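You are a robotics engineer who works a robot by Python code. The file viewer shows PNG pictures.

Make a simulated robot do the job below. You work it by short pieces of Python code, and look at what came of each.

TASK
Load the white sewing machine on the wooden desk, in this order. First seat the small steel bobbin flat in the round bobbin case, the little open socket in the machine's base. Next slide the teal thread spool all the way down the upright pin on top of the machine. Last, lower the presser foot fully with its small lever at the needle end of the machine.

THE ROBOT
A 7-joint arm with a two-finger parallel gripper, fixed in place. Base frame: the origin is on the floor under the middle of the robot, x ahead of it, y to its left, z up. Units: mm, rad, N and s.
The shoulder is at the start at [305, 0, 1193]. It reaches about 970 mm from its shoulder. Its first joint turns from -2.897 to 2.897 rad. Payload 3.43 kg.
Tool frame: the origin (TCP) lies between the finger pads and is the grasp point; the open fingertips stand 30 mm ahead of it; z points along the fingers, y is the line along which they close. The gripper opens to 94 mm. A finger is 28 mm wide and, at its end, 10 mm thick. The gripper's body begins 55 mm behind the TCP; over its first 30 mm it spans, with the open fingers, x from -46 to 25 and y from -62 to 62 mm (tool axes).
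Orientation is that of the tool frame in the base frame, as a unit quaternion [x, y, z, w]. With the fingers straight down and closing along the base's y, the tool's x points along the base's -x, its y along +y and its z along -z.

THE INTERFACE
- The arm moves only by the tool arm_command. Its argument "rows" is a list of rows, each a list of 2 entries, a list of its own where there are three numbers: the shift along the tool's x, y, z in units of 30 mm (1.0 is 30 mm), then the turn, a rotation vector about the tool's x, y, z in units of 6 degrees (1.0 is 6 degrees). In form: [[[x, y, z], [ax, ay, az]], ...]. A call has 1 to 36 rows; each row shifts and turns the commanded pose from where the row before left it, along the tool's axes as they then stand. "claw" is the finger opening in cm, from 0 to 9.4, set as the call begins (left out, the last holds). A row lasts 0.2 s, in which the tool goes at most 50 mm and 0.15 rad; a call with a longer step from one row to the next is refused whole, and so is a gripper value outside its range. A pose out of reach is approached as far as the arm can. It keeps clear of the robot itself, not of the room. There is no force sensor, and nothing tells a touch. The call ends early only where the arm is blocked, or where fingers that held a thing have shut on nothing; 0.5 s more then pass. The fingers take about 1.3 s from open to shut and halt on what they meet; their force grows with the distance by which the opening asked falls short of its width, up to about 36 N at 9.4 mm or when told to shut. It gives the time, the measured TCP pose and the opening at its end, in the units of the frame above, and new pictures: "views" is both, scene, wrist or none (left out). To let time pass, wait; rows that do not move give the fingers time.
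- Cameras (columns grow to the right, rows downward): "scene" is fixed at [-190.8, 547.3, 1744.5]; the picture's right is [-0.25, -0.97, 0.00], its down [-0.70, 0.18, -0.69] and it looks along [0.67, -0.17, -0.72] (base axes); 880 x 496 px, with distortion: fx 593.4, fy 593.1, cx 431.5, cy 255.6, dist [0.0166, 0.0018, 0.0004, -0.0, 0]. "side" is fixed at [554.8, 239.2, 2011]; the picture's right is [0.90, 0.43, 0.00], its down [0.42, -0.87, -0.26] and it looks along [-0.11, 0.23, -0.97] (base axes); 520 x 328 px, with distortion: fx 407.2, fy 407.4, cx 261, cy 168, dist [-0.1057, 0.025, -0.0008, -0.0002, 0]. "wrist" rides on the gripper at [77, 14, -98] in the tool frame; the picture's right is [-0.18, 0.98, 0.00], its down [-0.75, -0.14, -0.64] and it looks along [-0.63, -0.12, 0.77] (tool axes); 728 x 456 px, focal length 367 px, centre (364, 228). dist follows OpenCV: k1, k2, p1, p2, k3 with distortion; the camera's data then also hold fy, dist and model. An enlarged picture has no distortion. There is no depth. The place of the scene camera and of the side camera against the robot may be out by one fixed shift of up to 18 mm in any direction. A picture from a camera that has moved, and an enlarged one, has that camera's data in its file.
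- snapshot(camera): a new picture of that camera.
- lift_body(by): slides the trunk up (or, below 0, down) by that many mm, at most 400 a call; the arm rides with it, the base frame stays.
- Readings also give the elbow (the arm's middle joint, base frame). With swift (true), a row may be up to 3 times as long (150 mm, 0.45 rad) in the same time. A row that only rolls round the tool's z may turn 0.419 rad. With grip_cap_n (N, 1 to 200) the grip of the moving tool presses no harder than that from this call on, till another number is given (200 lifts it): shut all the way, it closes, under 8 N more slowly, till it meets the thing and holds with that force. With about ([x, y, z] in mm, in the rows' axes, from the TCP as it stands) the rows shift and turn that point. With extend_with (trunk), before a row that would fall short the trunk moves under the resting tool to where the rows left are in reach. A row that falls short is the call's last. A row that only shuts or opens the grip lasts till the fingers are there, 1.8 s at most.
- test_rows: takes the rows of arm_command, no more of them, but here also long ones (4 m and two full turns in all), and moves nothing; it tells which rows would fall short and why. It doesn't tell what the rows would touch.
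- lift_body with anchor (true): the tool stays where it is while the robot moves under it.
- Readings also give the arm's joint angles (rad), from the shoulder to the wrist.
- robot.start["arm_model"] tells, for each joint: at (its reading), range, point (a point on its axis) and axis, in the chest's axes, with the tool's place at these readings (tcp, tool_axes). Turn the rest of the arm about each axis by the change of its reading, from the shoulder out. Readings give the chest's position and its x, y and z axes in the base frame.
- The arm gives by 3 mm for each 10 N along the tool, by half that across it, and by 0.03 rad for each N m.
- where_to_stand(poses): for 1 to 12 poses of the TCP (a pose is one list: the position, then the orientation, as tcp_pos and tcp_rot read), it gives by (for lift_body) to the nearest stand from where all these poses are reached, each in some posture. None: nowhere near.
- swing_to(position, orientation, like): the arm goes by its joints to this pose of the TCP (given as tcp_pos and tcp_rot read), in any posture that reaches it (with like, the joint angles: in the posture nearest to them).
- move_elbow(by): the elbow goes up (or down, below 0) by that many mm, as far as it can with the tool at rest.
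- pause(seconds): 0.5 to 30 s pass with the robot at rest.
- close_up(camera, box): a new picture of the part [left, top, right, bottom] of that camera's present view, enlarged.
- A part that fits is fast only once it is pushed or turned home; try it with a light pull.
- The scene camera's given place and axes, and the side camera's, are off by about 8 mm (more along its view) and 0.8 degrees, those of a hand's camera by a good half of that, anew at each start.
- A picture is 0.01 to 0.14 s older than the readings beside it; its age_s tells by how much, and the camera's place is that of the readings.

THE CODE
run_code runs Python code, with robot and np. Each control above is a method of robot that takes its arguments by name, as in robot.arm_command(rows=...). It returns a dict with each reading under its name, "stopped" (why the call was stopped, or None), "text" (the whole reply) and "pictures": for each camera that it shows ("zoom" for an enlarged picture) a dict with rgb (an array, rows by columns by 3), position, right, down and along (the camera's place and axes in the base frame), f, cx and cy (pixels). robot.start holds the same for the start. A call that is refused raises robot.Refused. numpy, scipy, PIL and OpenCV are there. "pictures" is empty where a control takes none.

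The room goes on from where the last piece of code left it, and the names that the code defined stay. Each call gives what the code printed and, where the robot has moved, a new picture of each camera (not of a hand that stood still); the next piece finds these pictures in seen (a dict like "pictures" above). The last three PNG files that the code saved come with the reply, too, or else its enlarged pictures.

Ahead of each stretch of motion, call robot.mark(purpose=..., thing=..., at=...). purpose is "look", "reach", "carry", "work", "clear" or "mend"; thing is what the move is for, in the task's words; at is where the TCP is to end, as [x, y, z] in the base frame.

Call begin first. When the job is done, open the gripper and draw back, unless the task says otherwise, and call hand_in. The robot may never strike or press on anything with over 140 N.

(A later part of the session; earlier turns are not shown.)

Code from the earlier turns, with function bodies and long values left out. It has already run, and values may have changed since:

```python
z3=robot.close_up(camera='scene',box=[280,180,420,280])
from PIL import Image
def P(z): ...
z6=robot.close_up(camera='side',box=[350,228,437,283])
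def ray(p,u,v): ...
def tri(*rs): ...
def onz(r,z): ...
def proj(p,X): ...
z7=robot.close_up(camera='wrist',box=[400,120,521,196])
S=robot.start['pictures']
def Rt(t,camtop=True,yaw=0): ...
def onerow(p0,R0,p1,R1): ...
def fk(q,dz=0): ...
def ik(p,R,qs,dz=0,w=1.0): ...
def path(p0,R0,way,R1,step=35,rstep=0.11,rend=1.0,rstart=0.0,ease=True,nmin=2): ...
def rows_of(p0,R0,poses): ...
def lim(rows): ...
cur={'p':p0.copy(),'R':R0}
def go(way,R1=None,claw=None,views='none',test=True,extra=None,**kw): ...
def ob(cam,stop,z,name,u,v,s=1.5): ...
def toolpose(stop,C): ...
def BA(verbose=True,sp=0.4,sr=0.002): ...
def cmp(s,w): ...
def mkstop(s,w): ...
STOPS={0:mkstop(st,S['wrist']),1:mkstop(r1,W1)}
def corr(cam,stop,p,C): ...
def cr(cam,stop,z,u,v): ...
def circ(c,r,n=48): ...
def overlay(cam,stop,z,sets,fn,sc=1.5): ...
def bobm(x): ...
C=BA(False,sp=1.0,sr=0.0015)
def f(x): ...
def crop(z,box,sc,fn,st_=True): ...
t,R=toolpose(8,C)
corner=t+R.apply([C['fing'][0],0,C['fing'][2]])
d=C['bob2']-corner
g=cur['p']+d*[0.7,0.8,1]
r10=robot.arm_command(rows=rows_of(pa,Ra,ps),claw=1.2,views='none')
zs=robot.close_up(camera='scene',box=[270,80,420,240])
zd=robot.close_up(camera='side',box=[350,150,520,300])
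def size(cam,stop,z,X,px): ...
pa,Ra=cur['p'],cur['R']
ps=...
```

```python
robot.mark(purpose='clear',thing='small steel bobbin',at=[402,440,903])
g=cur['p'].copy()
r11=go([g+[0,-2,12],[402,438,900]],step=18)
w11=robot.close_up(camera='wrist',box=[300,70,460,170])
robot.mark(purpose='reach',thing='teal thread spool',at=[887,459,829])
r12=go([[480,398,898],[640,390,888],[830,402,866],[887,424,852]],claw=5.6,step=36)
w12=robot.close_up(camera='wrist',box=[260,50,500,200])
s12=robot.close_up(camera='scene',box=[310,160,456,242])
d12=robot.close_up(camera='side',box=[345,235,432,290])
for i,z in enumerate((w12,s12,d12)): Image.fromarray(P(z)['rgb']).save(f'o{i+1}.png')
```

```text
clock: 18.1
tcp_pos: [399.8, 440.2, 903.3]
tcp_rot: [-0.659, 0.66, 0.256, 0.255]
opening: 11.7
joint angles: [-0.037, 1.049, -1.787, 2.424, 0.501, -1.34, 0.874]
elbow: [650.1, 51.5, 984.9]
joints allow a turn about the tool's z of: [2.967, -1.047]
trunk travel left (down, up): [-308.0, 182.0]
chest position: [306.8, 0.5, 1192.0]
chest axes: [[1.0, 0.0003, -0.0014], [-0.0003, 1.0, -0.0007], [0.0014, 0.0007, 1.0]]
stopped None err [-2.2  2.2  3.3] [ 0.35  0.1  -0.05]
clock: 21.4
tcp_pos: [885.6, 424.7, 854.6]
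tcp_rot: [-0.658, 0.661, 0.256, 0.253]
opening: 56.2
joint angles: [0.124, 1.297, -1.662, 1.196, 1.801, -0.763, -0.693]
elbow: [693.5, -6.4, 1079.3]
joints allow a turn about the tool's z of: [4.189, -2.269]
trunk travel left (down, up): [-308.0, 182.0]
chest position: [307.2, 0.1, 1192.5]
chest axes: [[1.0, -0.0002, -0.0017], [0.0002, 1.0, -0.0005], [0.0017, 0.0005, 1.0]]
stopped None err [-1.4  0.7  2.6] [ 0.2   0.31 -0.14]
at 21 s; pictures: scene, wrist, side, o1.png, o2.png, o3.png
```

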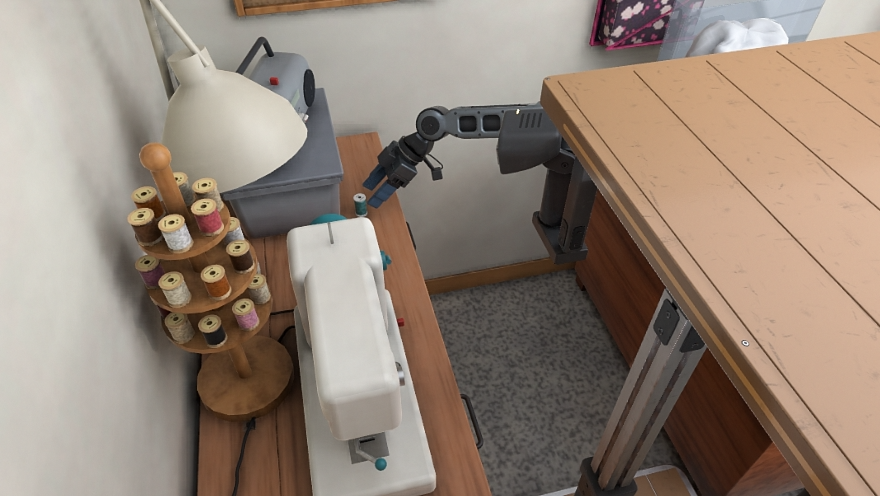

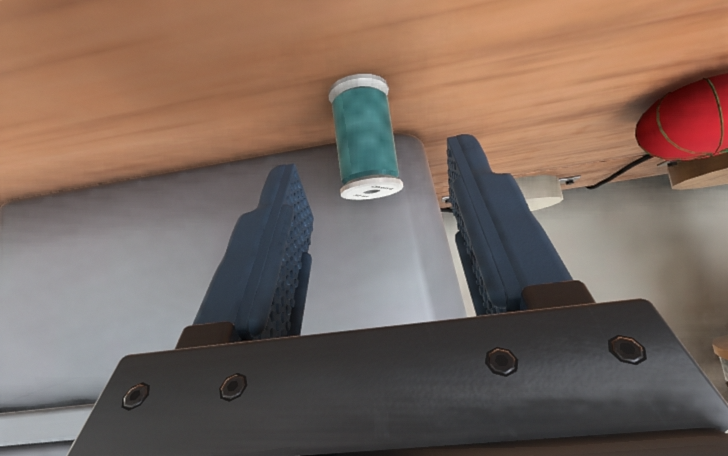

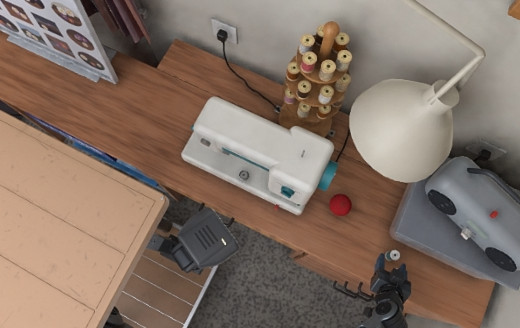

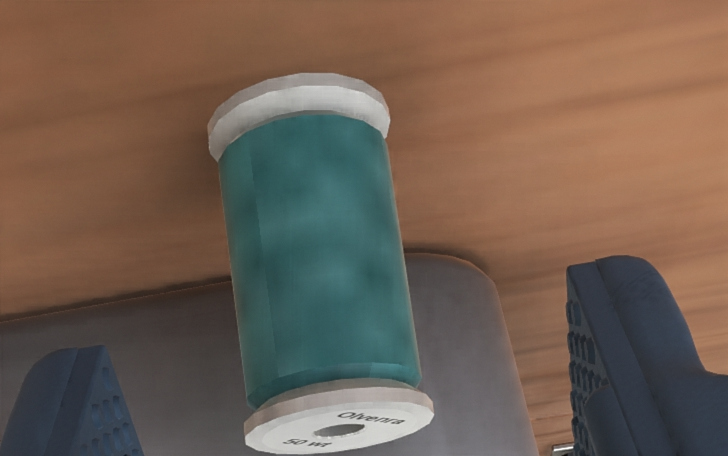

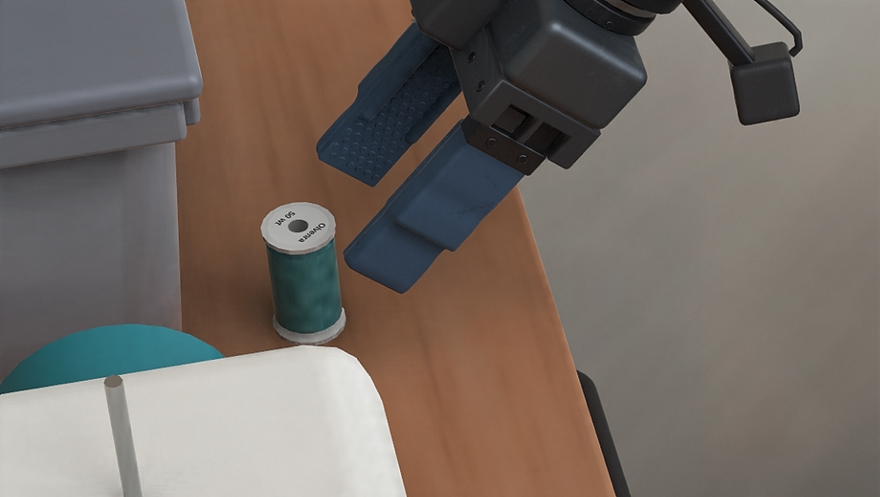

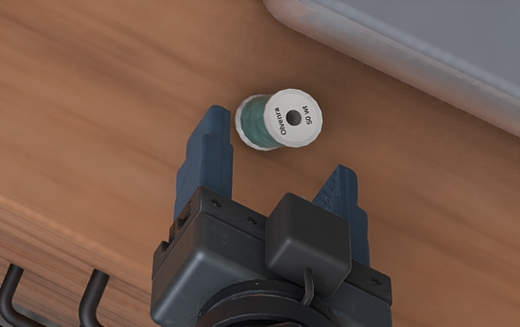

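```python
W12=seen['wrist'];STOPS[12]=mkstop(r12,W12)
ob('wrist',12,w12,'spool',339.5,430.5);ob('scene',12,s12,'spool',298,226,1);ob('side',12,d12,'spool',293.5,117.5,1);ob('scene',12,s12,'pintop',113.5,381.5,1)
ob('scene',12,s12,('F',-1,-1),319,159,2);ob('scene',12,s12,('F',1,-1),373,187,2);ob('scene',12,s12,'T_s1',471,57,1.5);ob('scene',12,s12,'T_s2',480,86,1.5)
ob('side',12,d12,('F',-1,1),230,111);ob('side',12,d12,('F',-1,-1),339,164)
C=BA(False,sp=1.0,sr=0.0015)
t,R=toolpose(12,C);print(C['spool'],C['pintop'],C['pinbase'],t)
d=C['spool']+[0,-10,2]-t;print(d)
assert abs(d[0])<6 and 25<d[1]<42 and -30<d[2]<-14
r13=go([cur['p']+d],claw=4.6,step=12)
w13=robot.close_up(camera='wrist',box=[230,70,530,258])
s13=robot.close_up(camera='scene',box=[310,160,456,242])
```

```text
[888.38 468.39 830.58] [ 530.12  550.34 1090.11] [ 530.61  550.6  1043.9 ] [884.76 425.36 854.19]
[  3.62  33.02 -21.61]
clock: 22.8
tcp_pos: [889.0, 458.0, 831.1]
tcp_rot: [0.66, -0.66, -0.254, -0.253]
opening: 47.2
joint angles: [0.017, 1.257, -1.625, 1.058, 1.799, -0.761, -0.745]
elbow: [688.2, 33.7, 1066.2]
joints allow a turn about the tool's z of: [4.189, -2.269]
trunk travel left (down, up): [-308.0, 182.0]
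chest position: [307.2, 0.3, 1192.5]
chest axes: [[1.0, 0.0, -0.0017], [0.0, 1.0, -0.0006], [0.0017, 0.0006, 1.0]]
stopped None err [-1.62  0.98  0.71] [0.02 0.08 0.03]
at 23 s; pictures: scene, wrist, side, 104_zoom.png, 105_zoom.png
```

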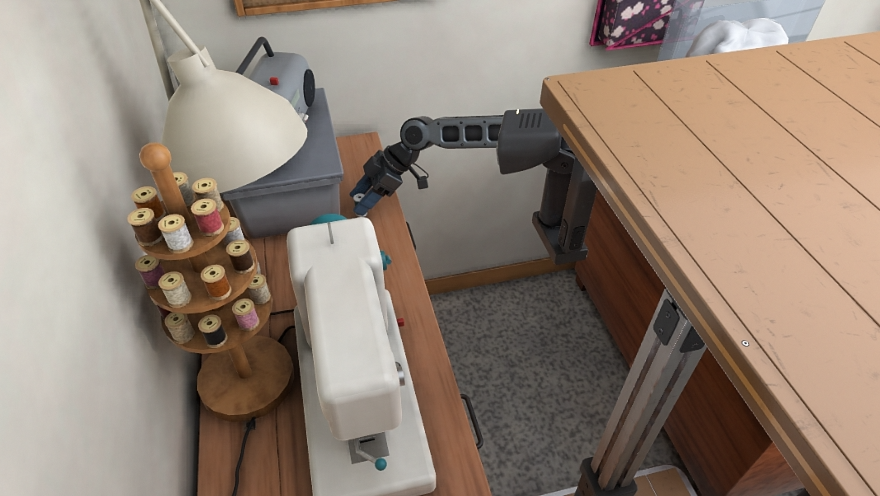

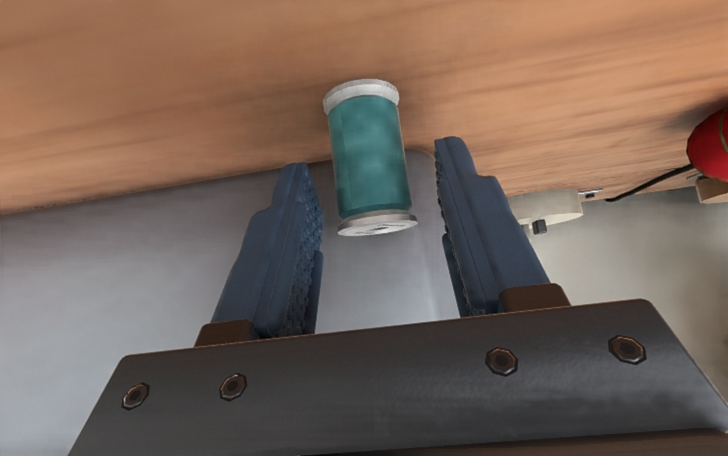

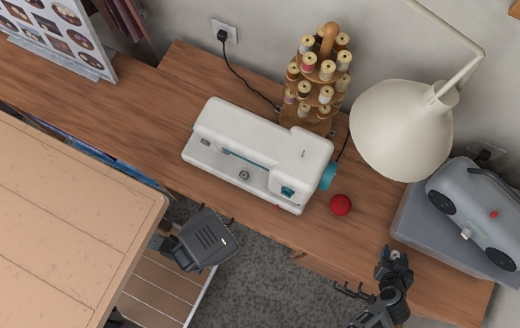

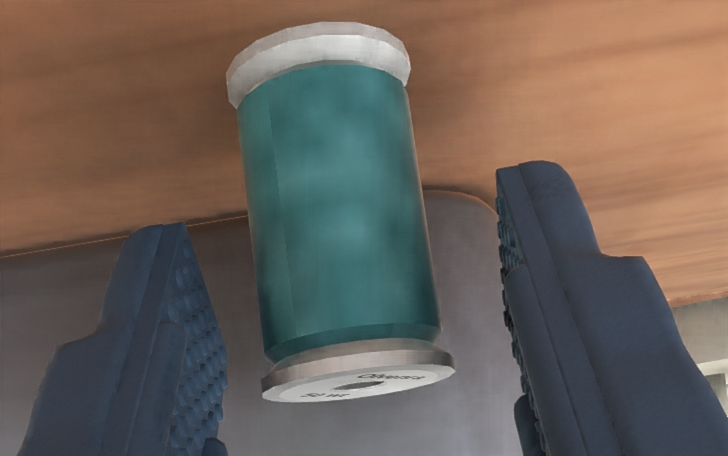

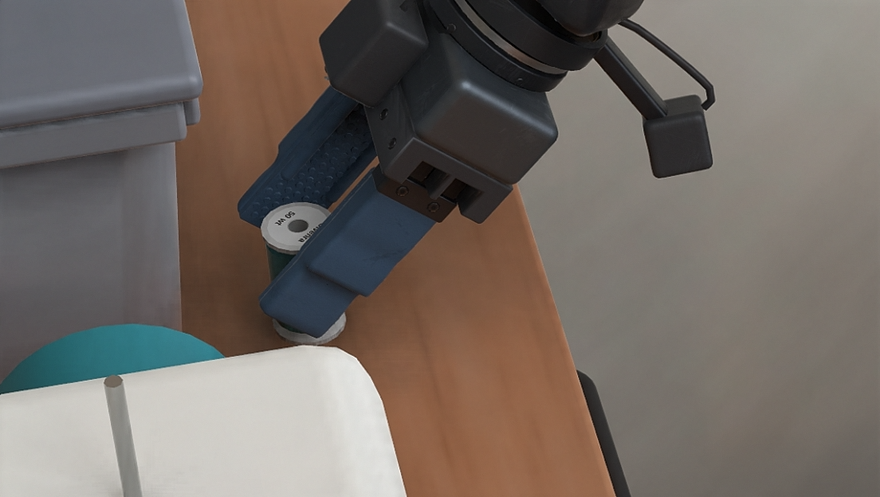

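```python
W13=seen['wrist'];STOPS[13]=mkstop(r13,W13)
ob('wrist',13,w13,'spool',359,385.5);ob('scene',13,s13,'T_s1',384,114,1.5);ob('scene',13,s13,'T_s2',393,143.5,1.5);ob('scene',13,s13,('F',-1,-1),240,217,2)
r14=robot.arm_command(rows=[[[0,0,0],[0,0,0]]],claw=0,grip_cap_n=16,views='none');print(r14['text'])
w14=robot.close_up(camera='wrist',box=[230,70,530,258])
s14=robot.close_up(camera='scene',box=[310,160,456,242])
d14=robot.close_up(camera='side',box=[345,235,432,290])
```

```text
clock: 24.4
tcp_pos: [889.6, 457.6, 832.5]
tcp_rot: [-0.659, 0.66, 0.257, 0.253]
opening: 27.4
joint angles: [0.016, 1.251, -1.618, 1.051, 1.803, -0.766, -0.752]
elbow: [687.2, 33.2, 1065.7]
joints allow a turn about the tool's z of: [4.189, -2.269]
trunk travel left (down, up): [-308.0, 182.0]
chest position: [307.2, 0.3, 1192.5]
chest axes: [[1.0, 0.0, -0.0017], [0.0, 1.0, -0.0006], [0.0017, 0.0006, 1.0]]
at 24 s; pictures: scene, wrist, side, 108_zoom.png, 109_zoom.png, 110_zoom.png
```

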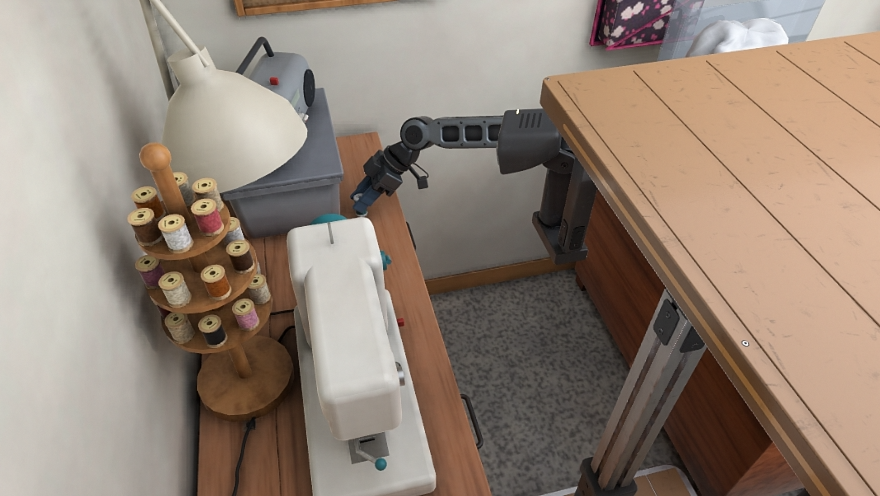

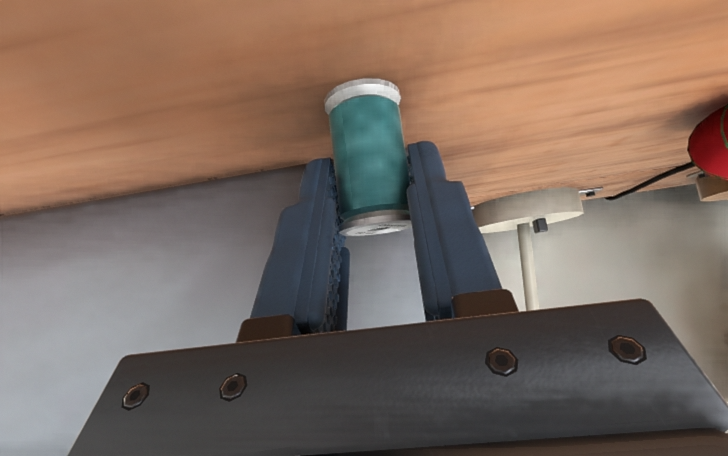

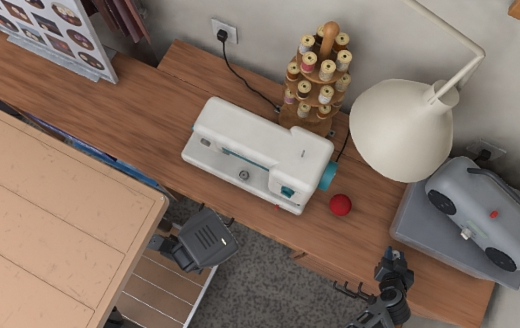

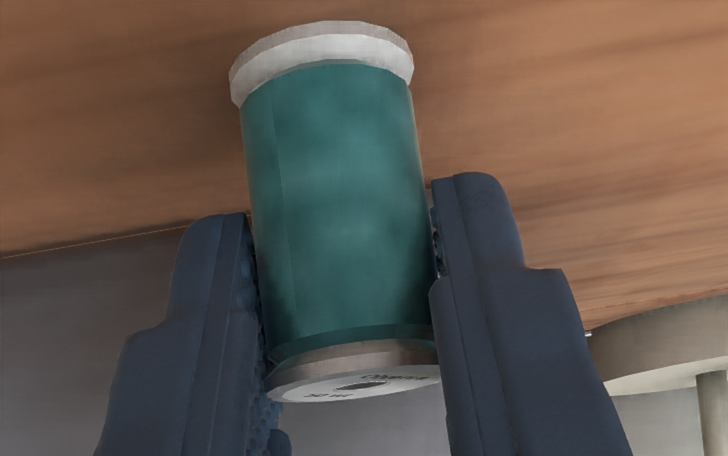

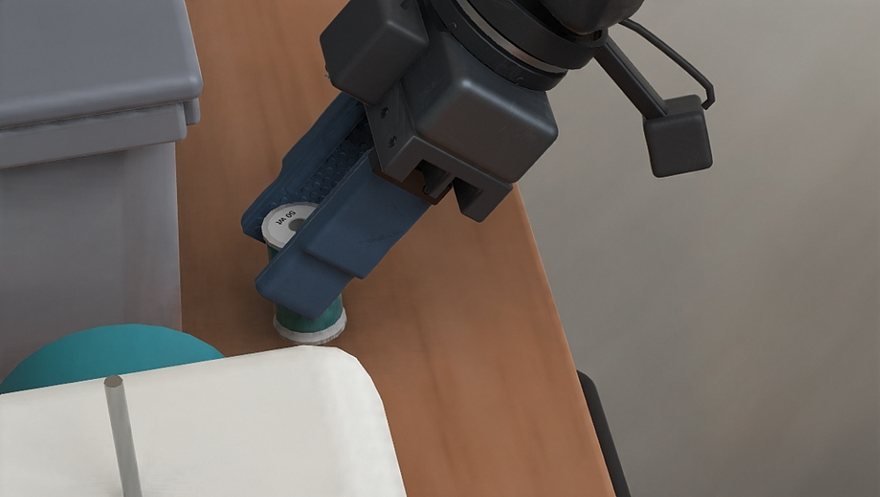

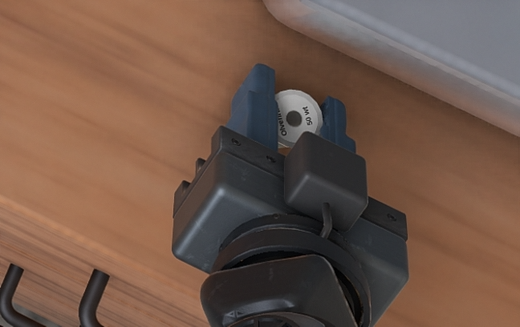

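```python
C=BA(False,sp=1.0,sr=0.0015)
t,R=toolpose(13,C);ST=R.inv().apply(C['spool']-t);SA=R.inv().apply([0,0,1]);print(ST,t-cur['p'],C['spool']-t)
H=47.5
overlay('wrist',13,w13,[(circ(C['spool'],14.8),(255,0,0)),(circ(C['spool']-[0,0,H],14.8),(0,0,255))],'k1.png')
tgt=cur['p']+(C['pintop']+[0,0,H+7]-C['spool']);print(tgt)
robot.mark(purpose='carry',thing='teal thread spool',at=[530,540,1093])
r15=go([[884,442,890],[785,425,1045],[645,478,1148],[565,528,1153],tgt],step=32)
w15=robot.close_up(camera='wrist',box=[190,0,570,238])
s15=robot.close_up(camera='scene',box=[270,165,416,247])
d15=robot.close_up(camera='side',box=[262,122,349,177])
for i,z in enumerate((w15,s15,d15)): Image.fromarray(P(z)['rgb']).save(f'o{i+1}.png')
```

```text
[-6.33 -0.41  7.46] [-2.2   1.66  1.26] [ 0.4  9.7 -1.3]
[ 531.95  539.   1144.71]
clock: 29.0
tcp_pos: [531.0, 541.2, 1147.1]
tcp_rot: [-0.659, 0.661, 0.255, 0.254]
opening: 27.4
joint angles: [-0.101, 1.855, -1.487, 2.018, 1.403, -0.918, 0.723]
elbow: [682.8, 78.7, 1307.5]
joints allow a turn about the tool's z of: [2.793, -3.316]
trunk travel left (down, up): [-308.0, 182.0]
chest position: [307.6, 0.7, 1191.3]
chest axes: [[1.0, 0.0001, -0.0015], [-0.0001, 1.0, -0.0008], [0.0015, 0.0008, 1.0]]
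stopped None err [-0.95  2.2   2.39] [ 0.17  0.13 -0.12]
at 29 s; pictures: scene, wrist, side, o1.png, o2.png, o3.png
```

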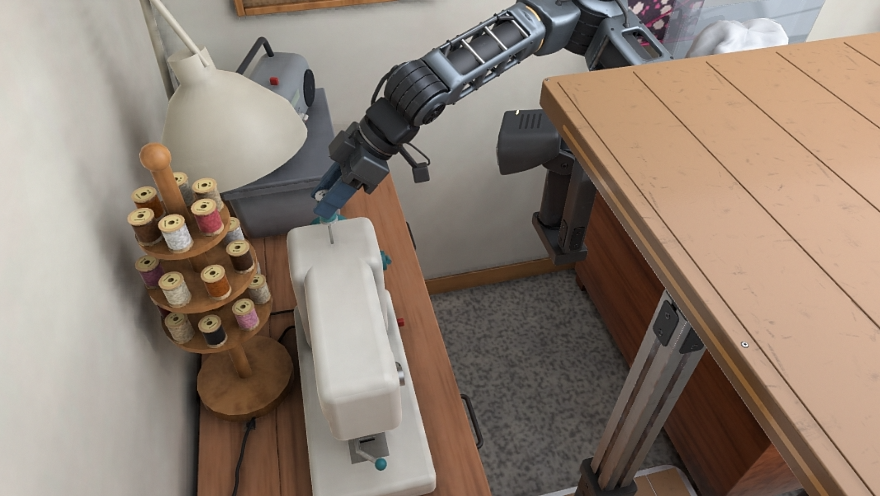

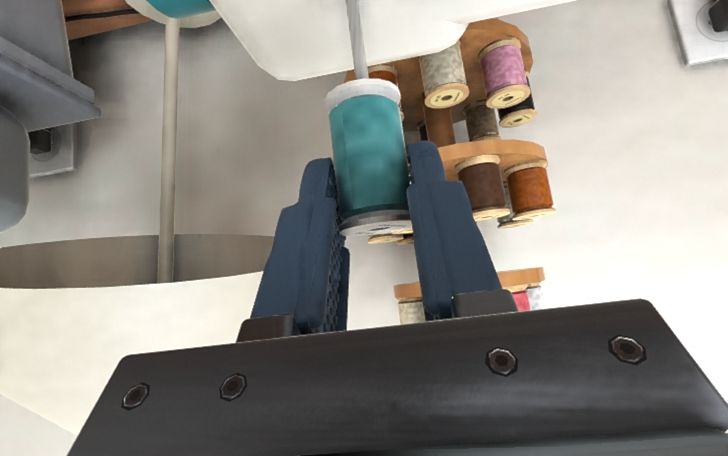

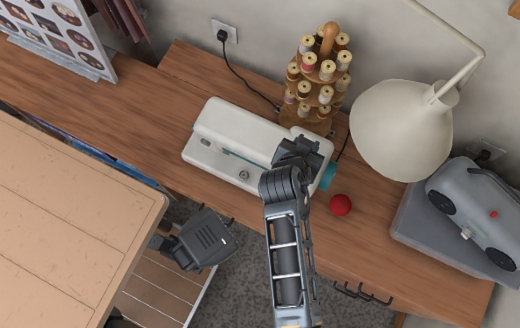

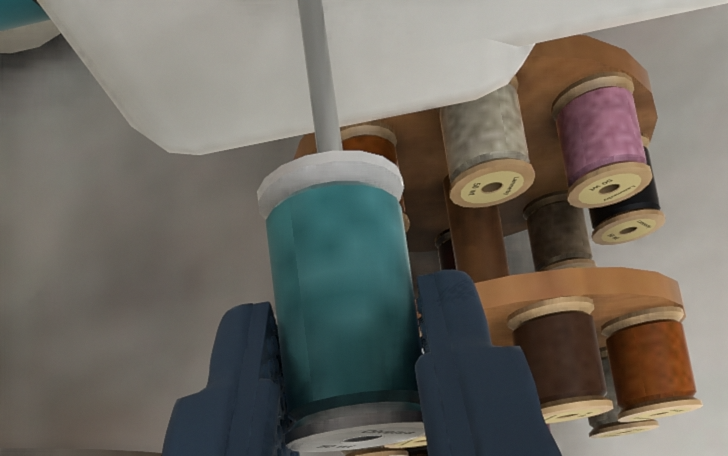

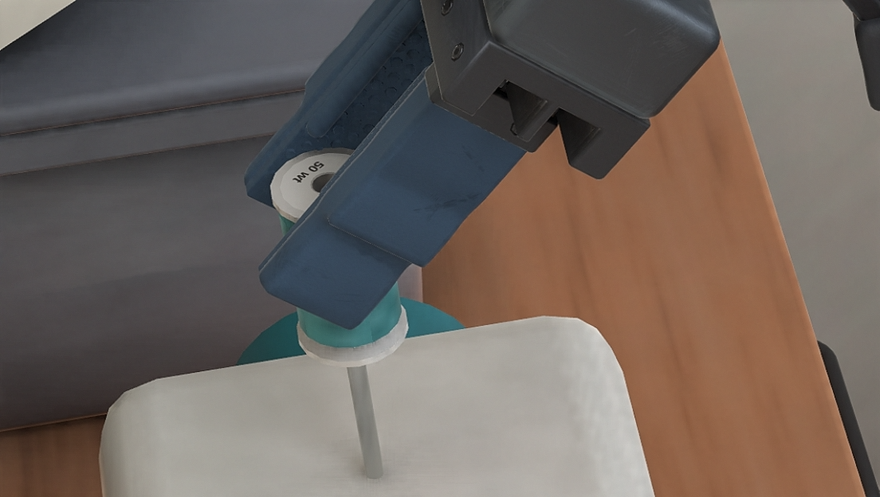

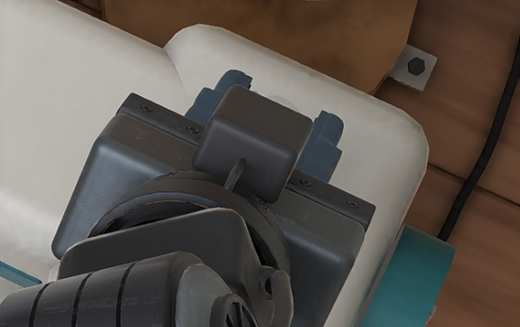

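```python
W15=seen['wrist'];STOPS[15]=mkstop(r15,W15)
ob('scene',15,s15,'T_s2',457,51,1.2);ob('scene',15,s15,('F',-1,-1),247,195,2)
ob('side',15,d15,('F',-1,1),252,78);ob('side',15,d15,('F',-1,-1),322,110)
C=BA(False,sp=1.0,sr=0.0015)
t,R=toolpose(15,C);top=t+R.apply(ST+[0,0.41,0]);bot=top-H*R.apply(SA)
print(t,t-cur['p'],'top-pin',top-C['pintop'],'bot-pin',bot-C['pintop'],C['pintop'],C['pinbase'])
w15b=robot.close_up(camera='wrist',box=[265,0,455,119])
s15b=robot.close_up(camera='scene',box=[290,200,370,245])
pin=[C['pintop']+[0,0,-h] for h in np.arange(-10,47,2)]
sets=[(circ(top,14.8),(255,0,0)),(circ(bot,14.8),(0,0,255)),([bot-[0,0,h] for h in range(0,50,3)],(0,0,255)),(pin,(0,255,0))]
overlay('wrist',15,w15b,sets,'o1.png');overlay('scene',15,s15b,sets,'o2.png',1.5)
```

```text
[ 531.54  540.6  1147.76] [-0.41  1.61  3.05] top-pin [ 1.53 -0.16 56.42] bot-pin [ 1.43 -0.07  8.92] [ 530.03  550.47 1090.07] [ 530.57  550.74 1043.86]
at 29 s; pictures: o1.png, o2.png
```

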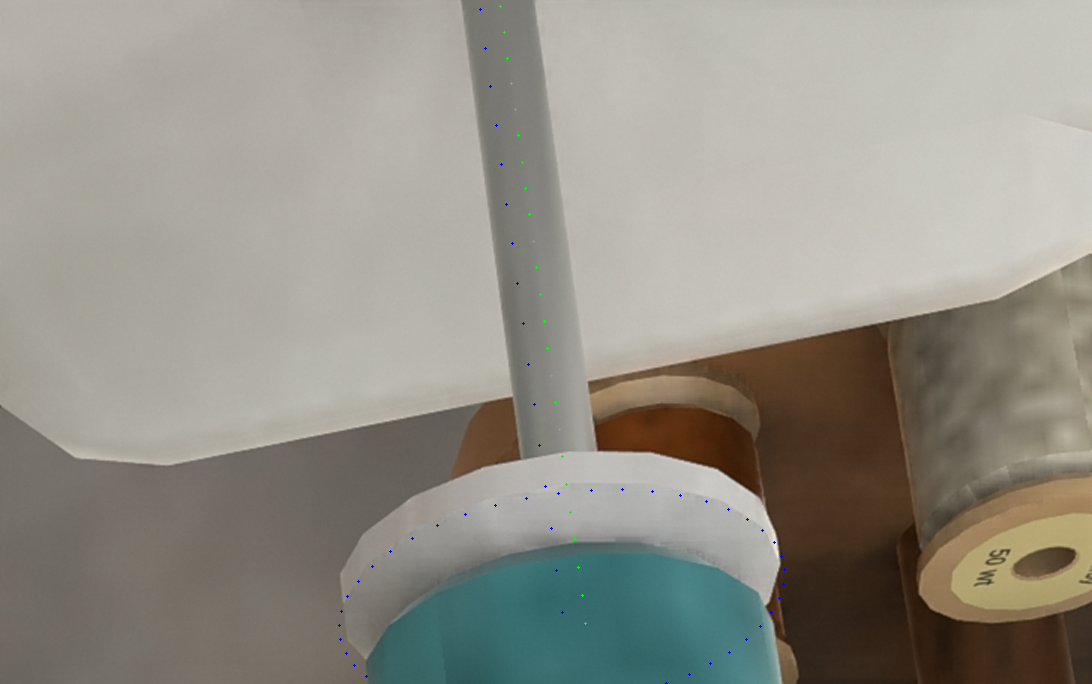

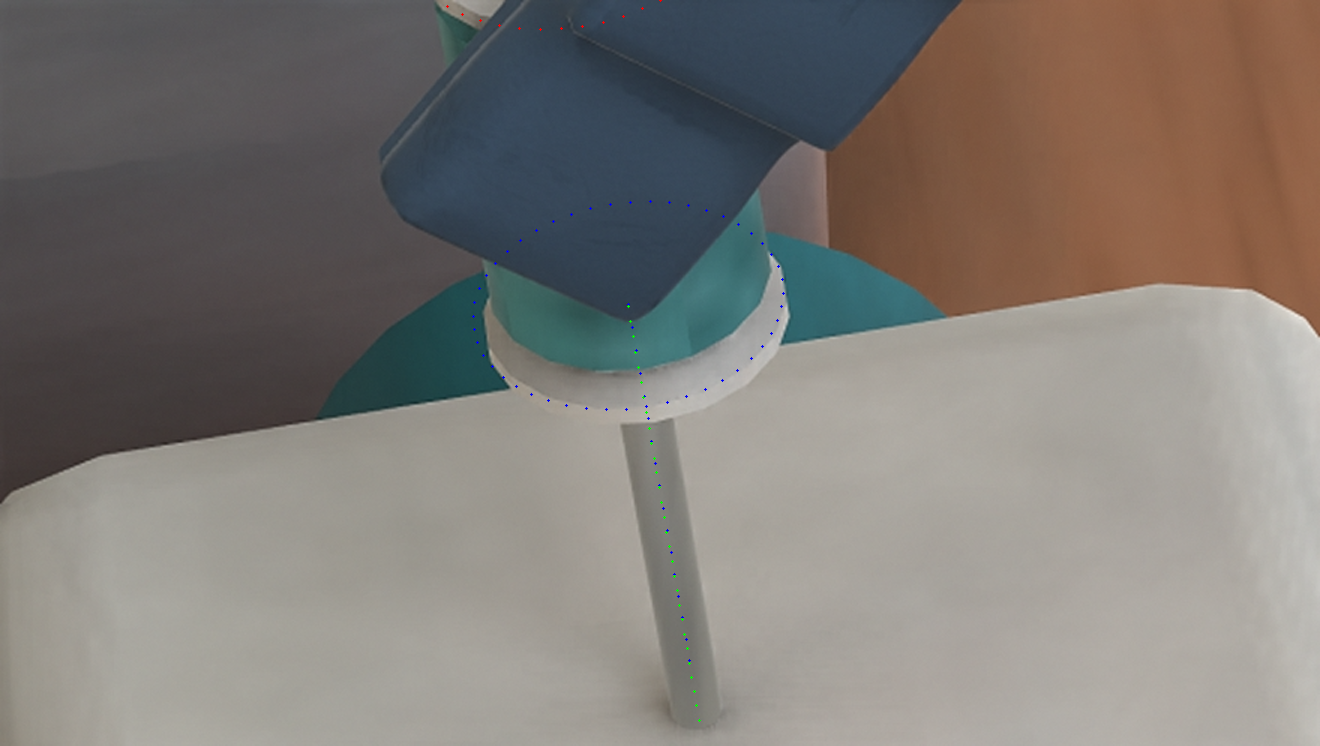

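```python
H=49.9
r16=go([cur['p']+[-1.1,0.5,-4.5]],nmin=3)
w16b=robot.close_up(camera='wrist',box=[265,0,455,119])
s16b=robot.close_up(camera='scene',box=[290,200,370,245])
```

```text
clock: 29.9
tcp_pos: [530.8, 540.5, 1144.4]
tcp_rot: [-0.659, 0.661, 0.255, 0.254]
opening: 27.4
joint angles: [-0.103, 1.85, -1.494, 2.019, 1.391, -0.918, 0.728]
elbow: [683.7, 78.6, 1305.8]
joints allow a turn about the tool's z of: [2.793, -2.967]
trunk travel left (down, up): [-308.0, 182.0]
chest position: [307.6, 0.6, 1191.3]
chest axes: [[1.0, 0.0, -0.0015], [0.0, 1.0, -0.0008], [0.0015, 0.0008, 1.0]]
stopped None err [-0.05  1.    4.19] [ 0.17  0.13 -0.12]
at 30 s; pictures: scene, wrist, side, 122_zoom.png, 123_zoom.png
```

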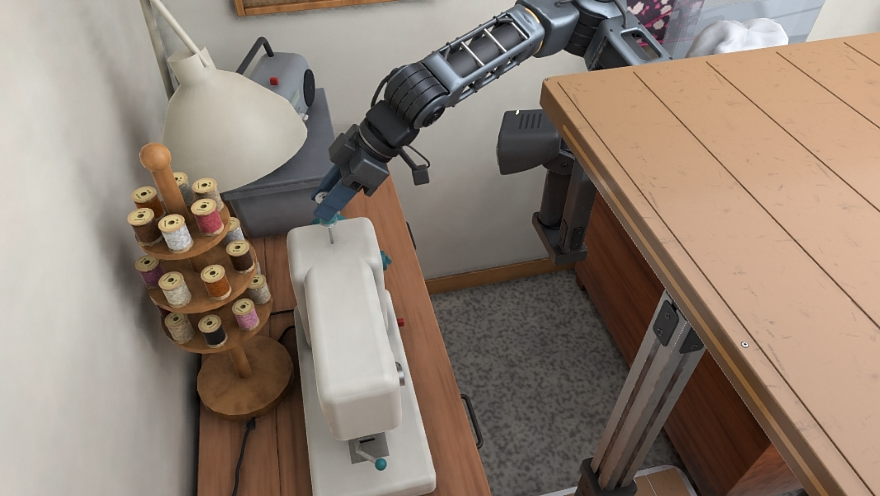

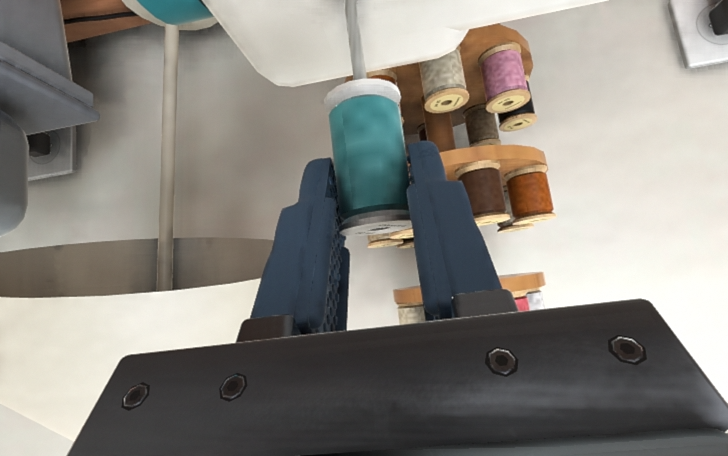

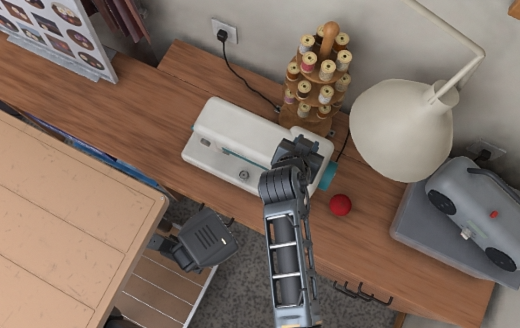

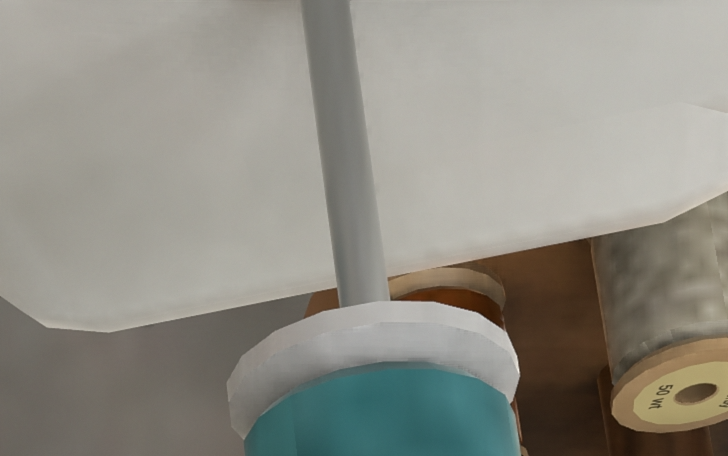

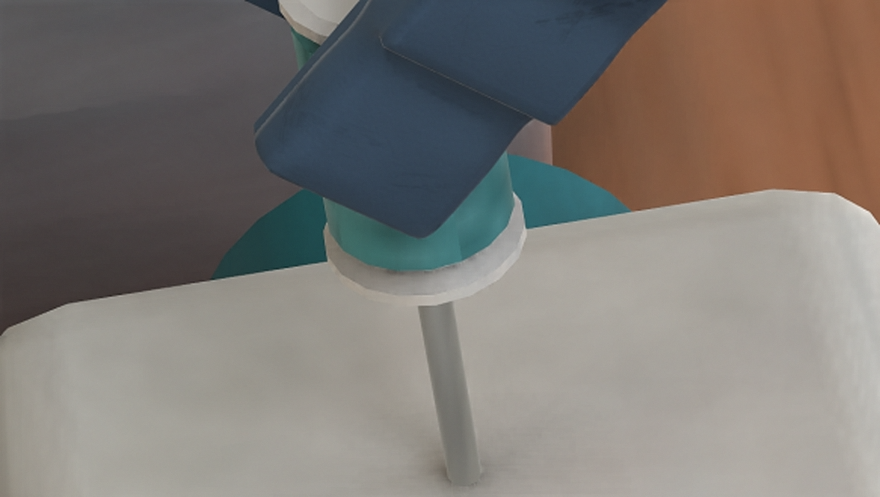

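```python
robot.mark(purpose='work',thing='teal thread spool',at=[530,541,1095])
r17=go([cur['p']+[0,0,-14]],step=3.5)
w17b=robot.close_up(camera='wrist',box=[265,0,455,119])
s17b=robot.close_up(camera='scene',box=[290,200,370,245])
```

```text
clock: 31.1
tcp_pos: [530.8, 541.2, 1130.0]
tcp_rot: [-0.659, 0.661, 0.255, 0.254]
opening: 27.4
joint angles: [-0.103, 1.84, -1.524, 2.03, 1.36, -0.897, 0.745]
elbow: [687.2, 79.8, 1300.5]
joints allow a turn about the tool's z of: [2.793, -2.443]
trunk travel left (down, up): [-308.0, 182.0]
chest position: [307.6, 0.6, 1190.8]
chest axes: [[1.0, 0.0, -0.0015], [0.0, 1.0, -0.0008], [0.0015, 0.0008, 1.0]]
stopped None err [-0.05  1.7   3.79] [ 0.17  0.13 -0.12]
at 31 s; pictures: scene, wrist, side, 127_zoom.png, 128_zoom.png
```

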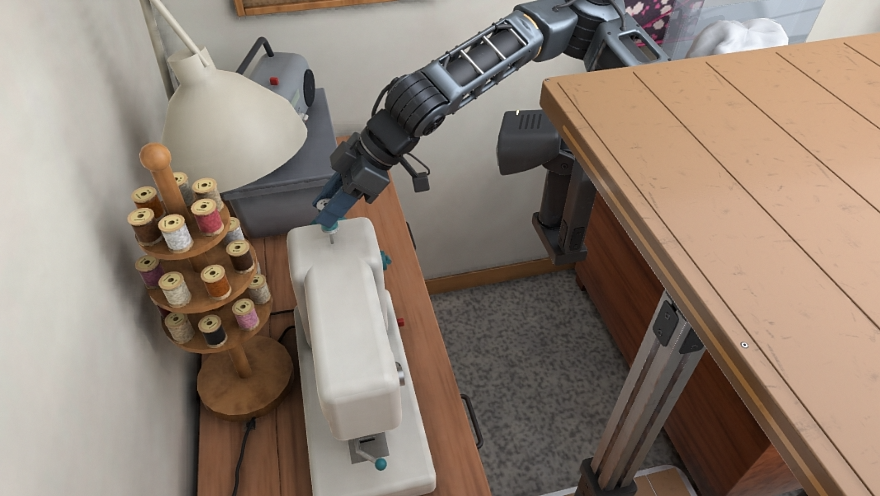

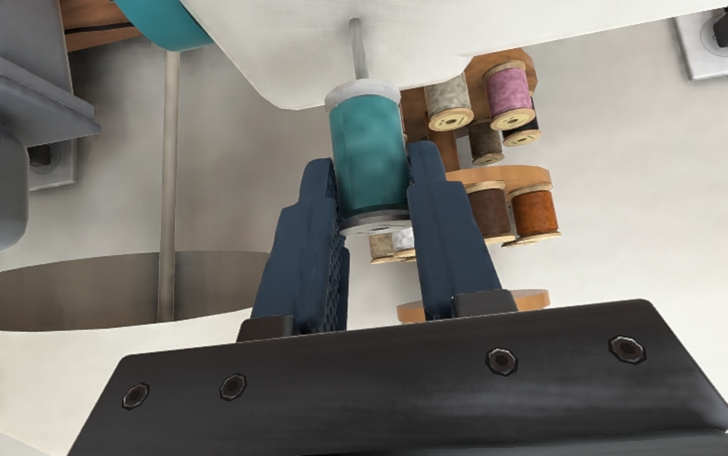

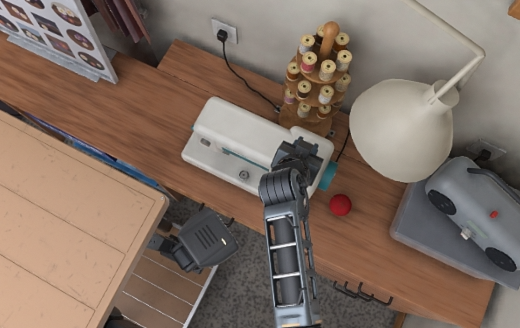

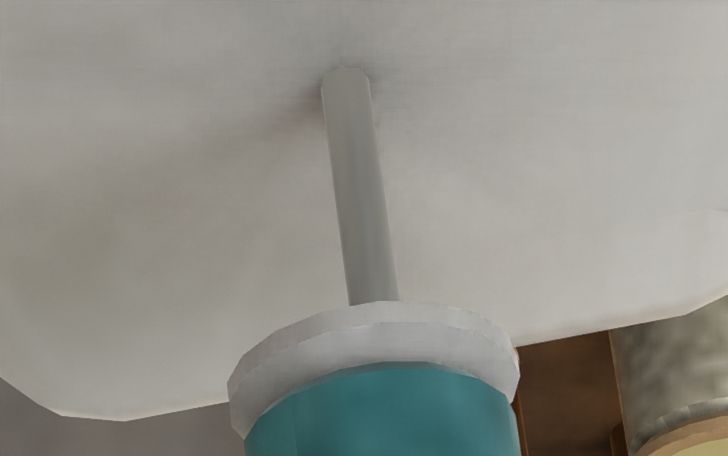

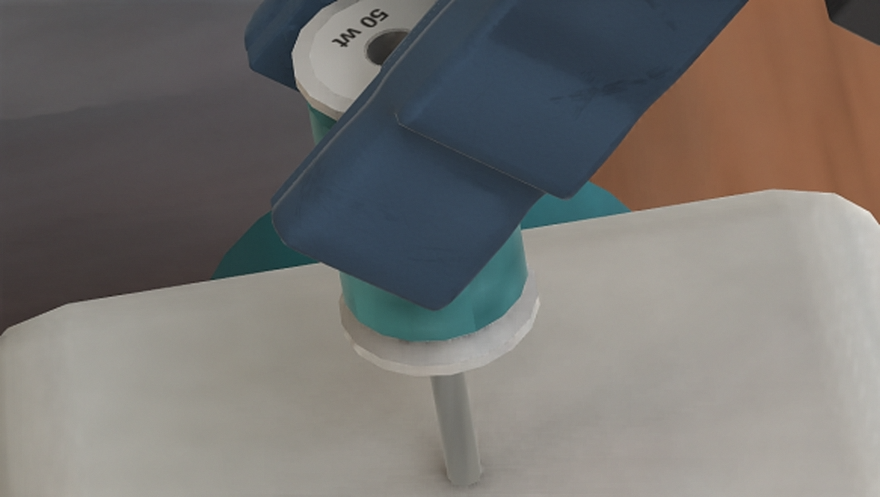

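```python
r18=go([cur['p']+[-0.6,0.3,-10],cur['p']+[-0.7,0.4,-36]],step=6)
w18b=robot.close_up(camera='wrist',box=[265,0,455,119])
s18b=robot.close_up(camera='scene',box=[290,205,370,250])
```

```text
clock: 32.8
tcp_pos: [527.6, 541.4, 1095.7]
tcp_rot: [-0.658, 0.659, 0.256, 0.257]
opening: 27.4
joint angles: [-0.115, 1.792, -1.581, 2.051, 1.257, -0.876, 0.796]
elbow: [688.3, 84.4, 1280.1]
joints allow a turn about the tool's z of: [2.967, -1.745]
trunk travel left (down, up): [-308.0, 182.0]
chest position: [307.5, 0.5, 1191.7]
chest axes: [[1.0, 0.0, -0.0014], [0.0, 1.0, -0.0007], [0.0014, 0.0007, 1.0]]
stopped None err [-2.55  1.5   5.49] [ 0.56 -0.05 -0.1 ]
at 33 s; pictures: scene, wrist, side, 132_zoom.png, 133_zoom.png
```

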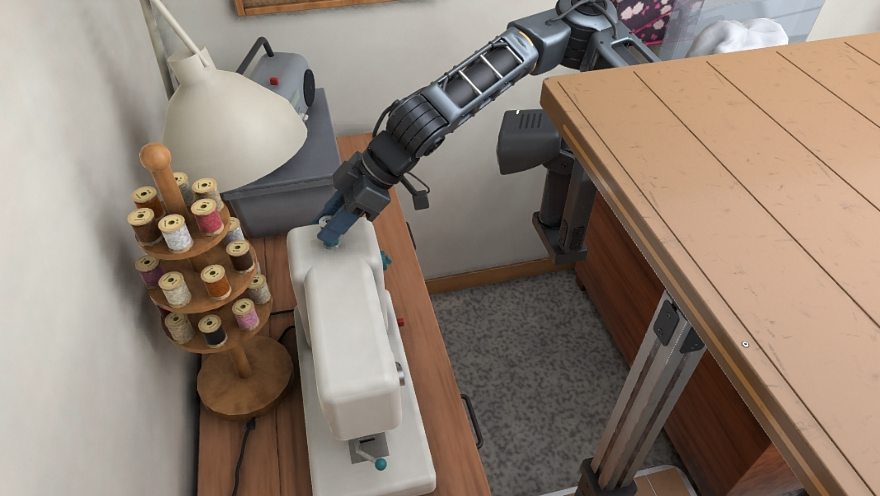

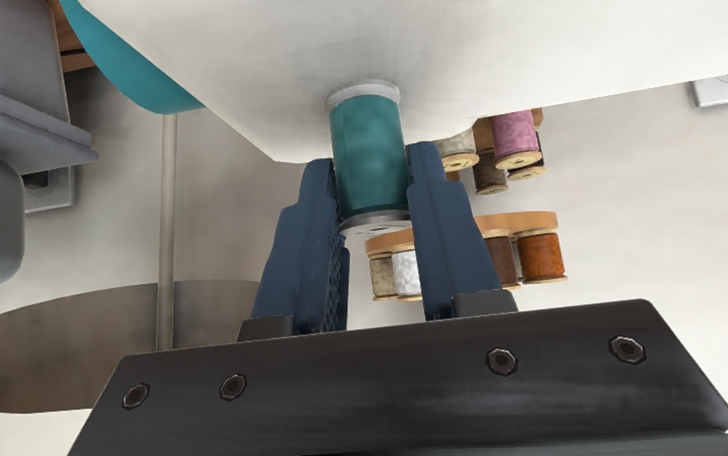

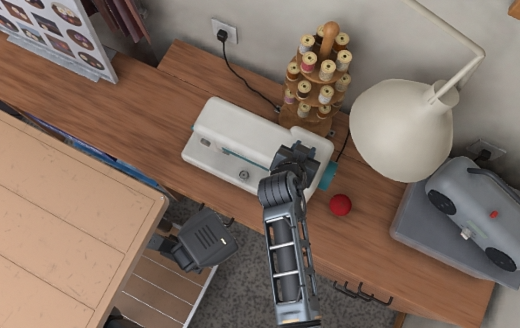

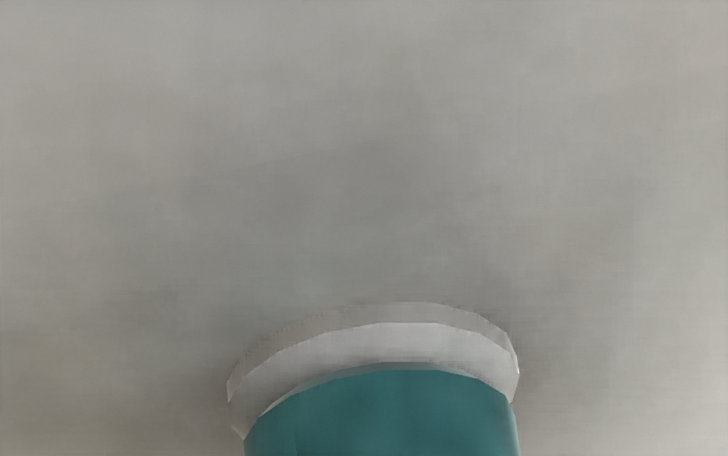

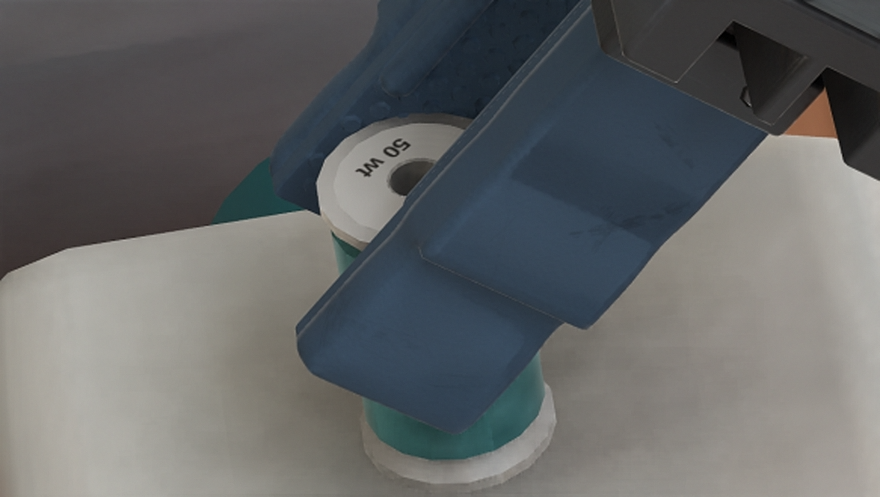

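```python
robot.mark(purpose='clear',thing='teal thread spool',at=[532,480,1104])
pa,Ra=cur['p'],cur['R']
ps=[(pa+np.array(d,float),Ra) for d in ([0,0,0],[0,0,0],[0,0,0.5],[0,-1,1.5],[0,-8,4],[0,-24,8],[1,-44,10],[2,-62,10])]
rows=rows_of(pa,Ra,ps);tx=robot.test_rows(rows=rows)['text'];print(tx)
if 'every row' in tx:
    r19=robot.arm_command(rows=rows,claw=4.8,views='none');cur['p']=ps[-1][0];print(r19['text'],r19['stopped'])
    w19=robot.close_up(camera='wrist',box=[250,70,490,220])
    s19=robot.close_up(camera='scene',box=[290,205,370,250])
    d19=robot.close_up(camera='side',box=[262,122,349,177])
```

```text
every row is in reach
clock: 35.7
tcp_pos: [529.5, 478.3, 1101.9]
tcp_rot: [-0.658, 0.661, 0.255, 0.254]
opening: 48.3
joint angles: [0.038, 1.813, -1.536, 2.215, 1.274, -0.881, 0.813]
elbow: [696.3, 23.9, 1289.3]
joints allow a turn about the tool's z of: [2.793, -1.396]
trunk travel left (down, up): [-308.0, 182.0]
chest position: [307.6, 0.5, 1191.2]
chest axes: [[1.0, 0.0003, -0.0015], [-0.0003, 1.0, -0.0006], [0.0015, 0.0006, 1.0]] None
at 36 s; pictures: scene, wrist, side, 137_zoom.png, 138_zoom.png, 139_zoom.png
```

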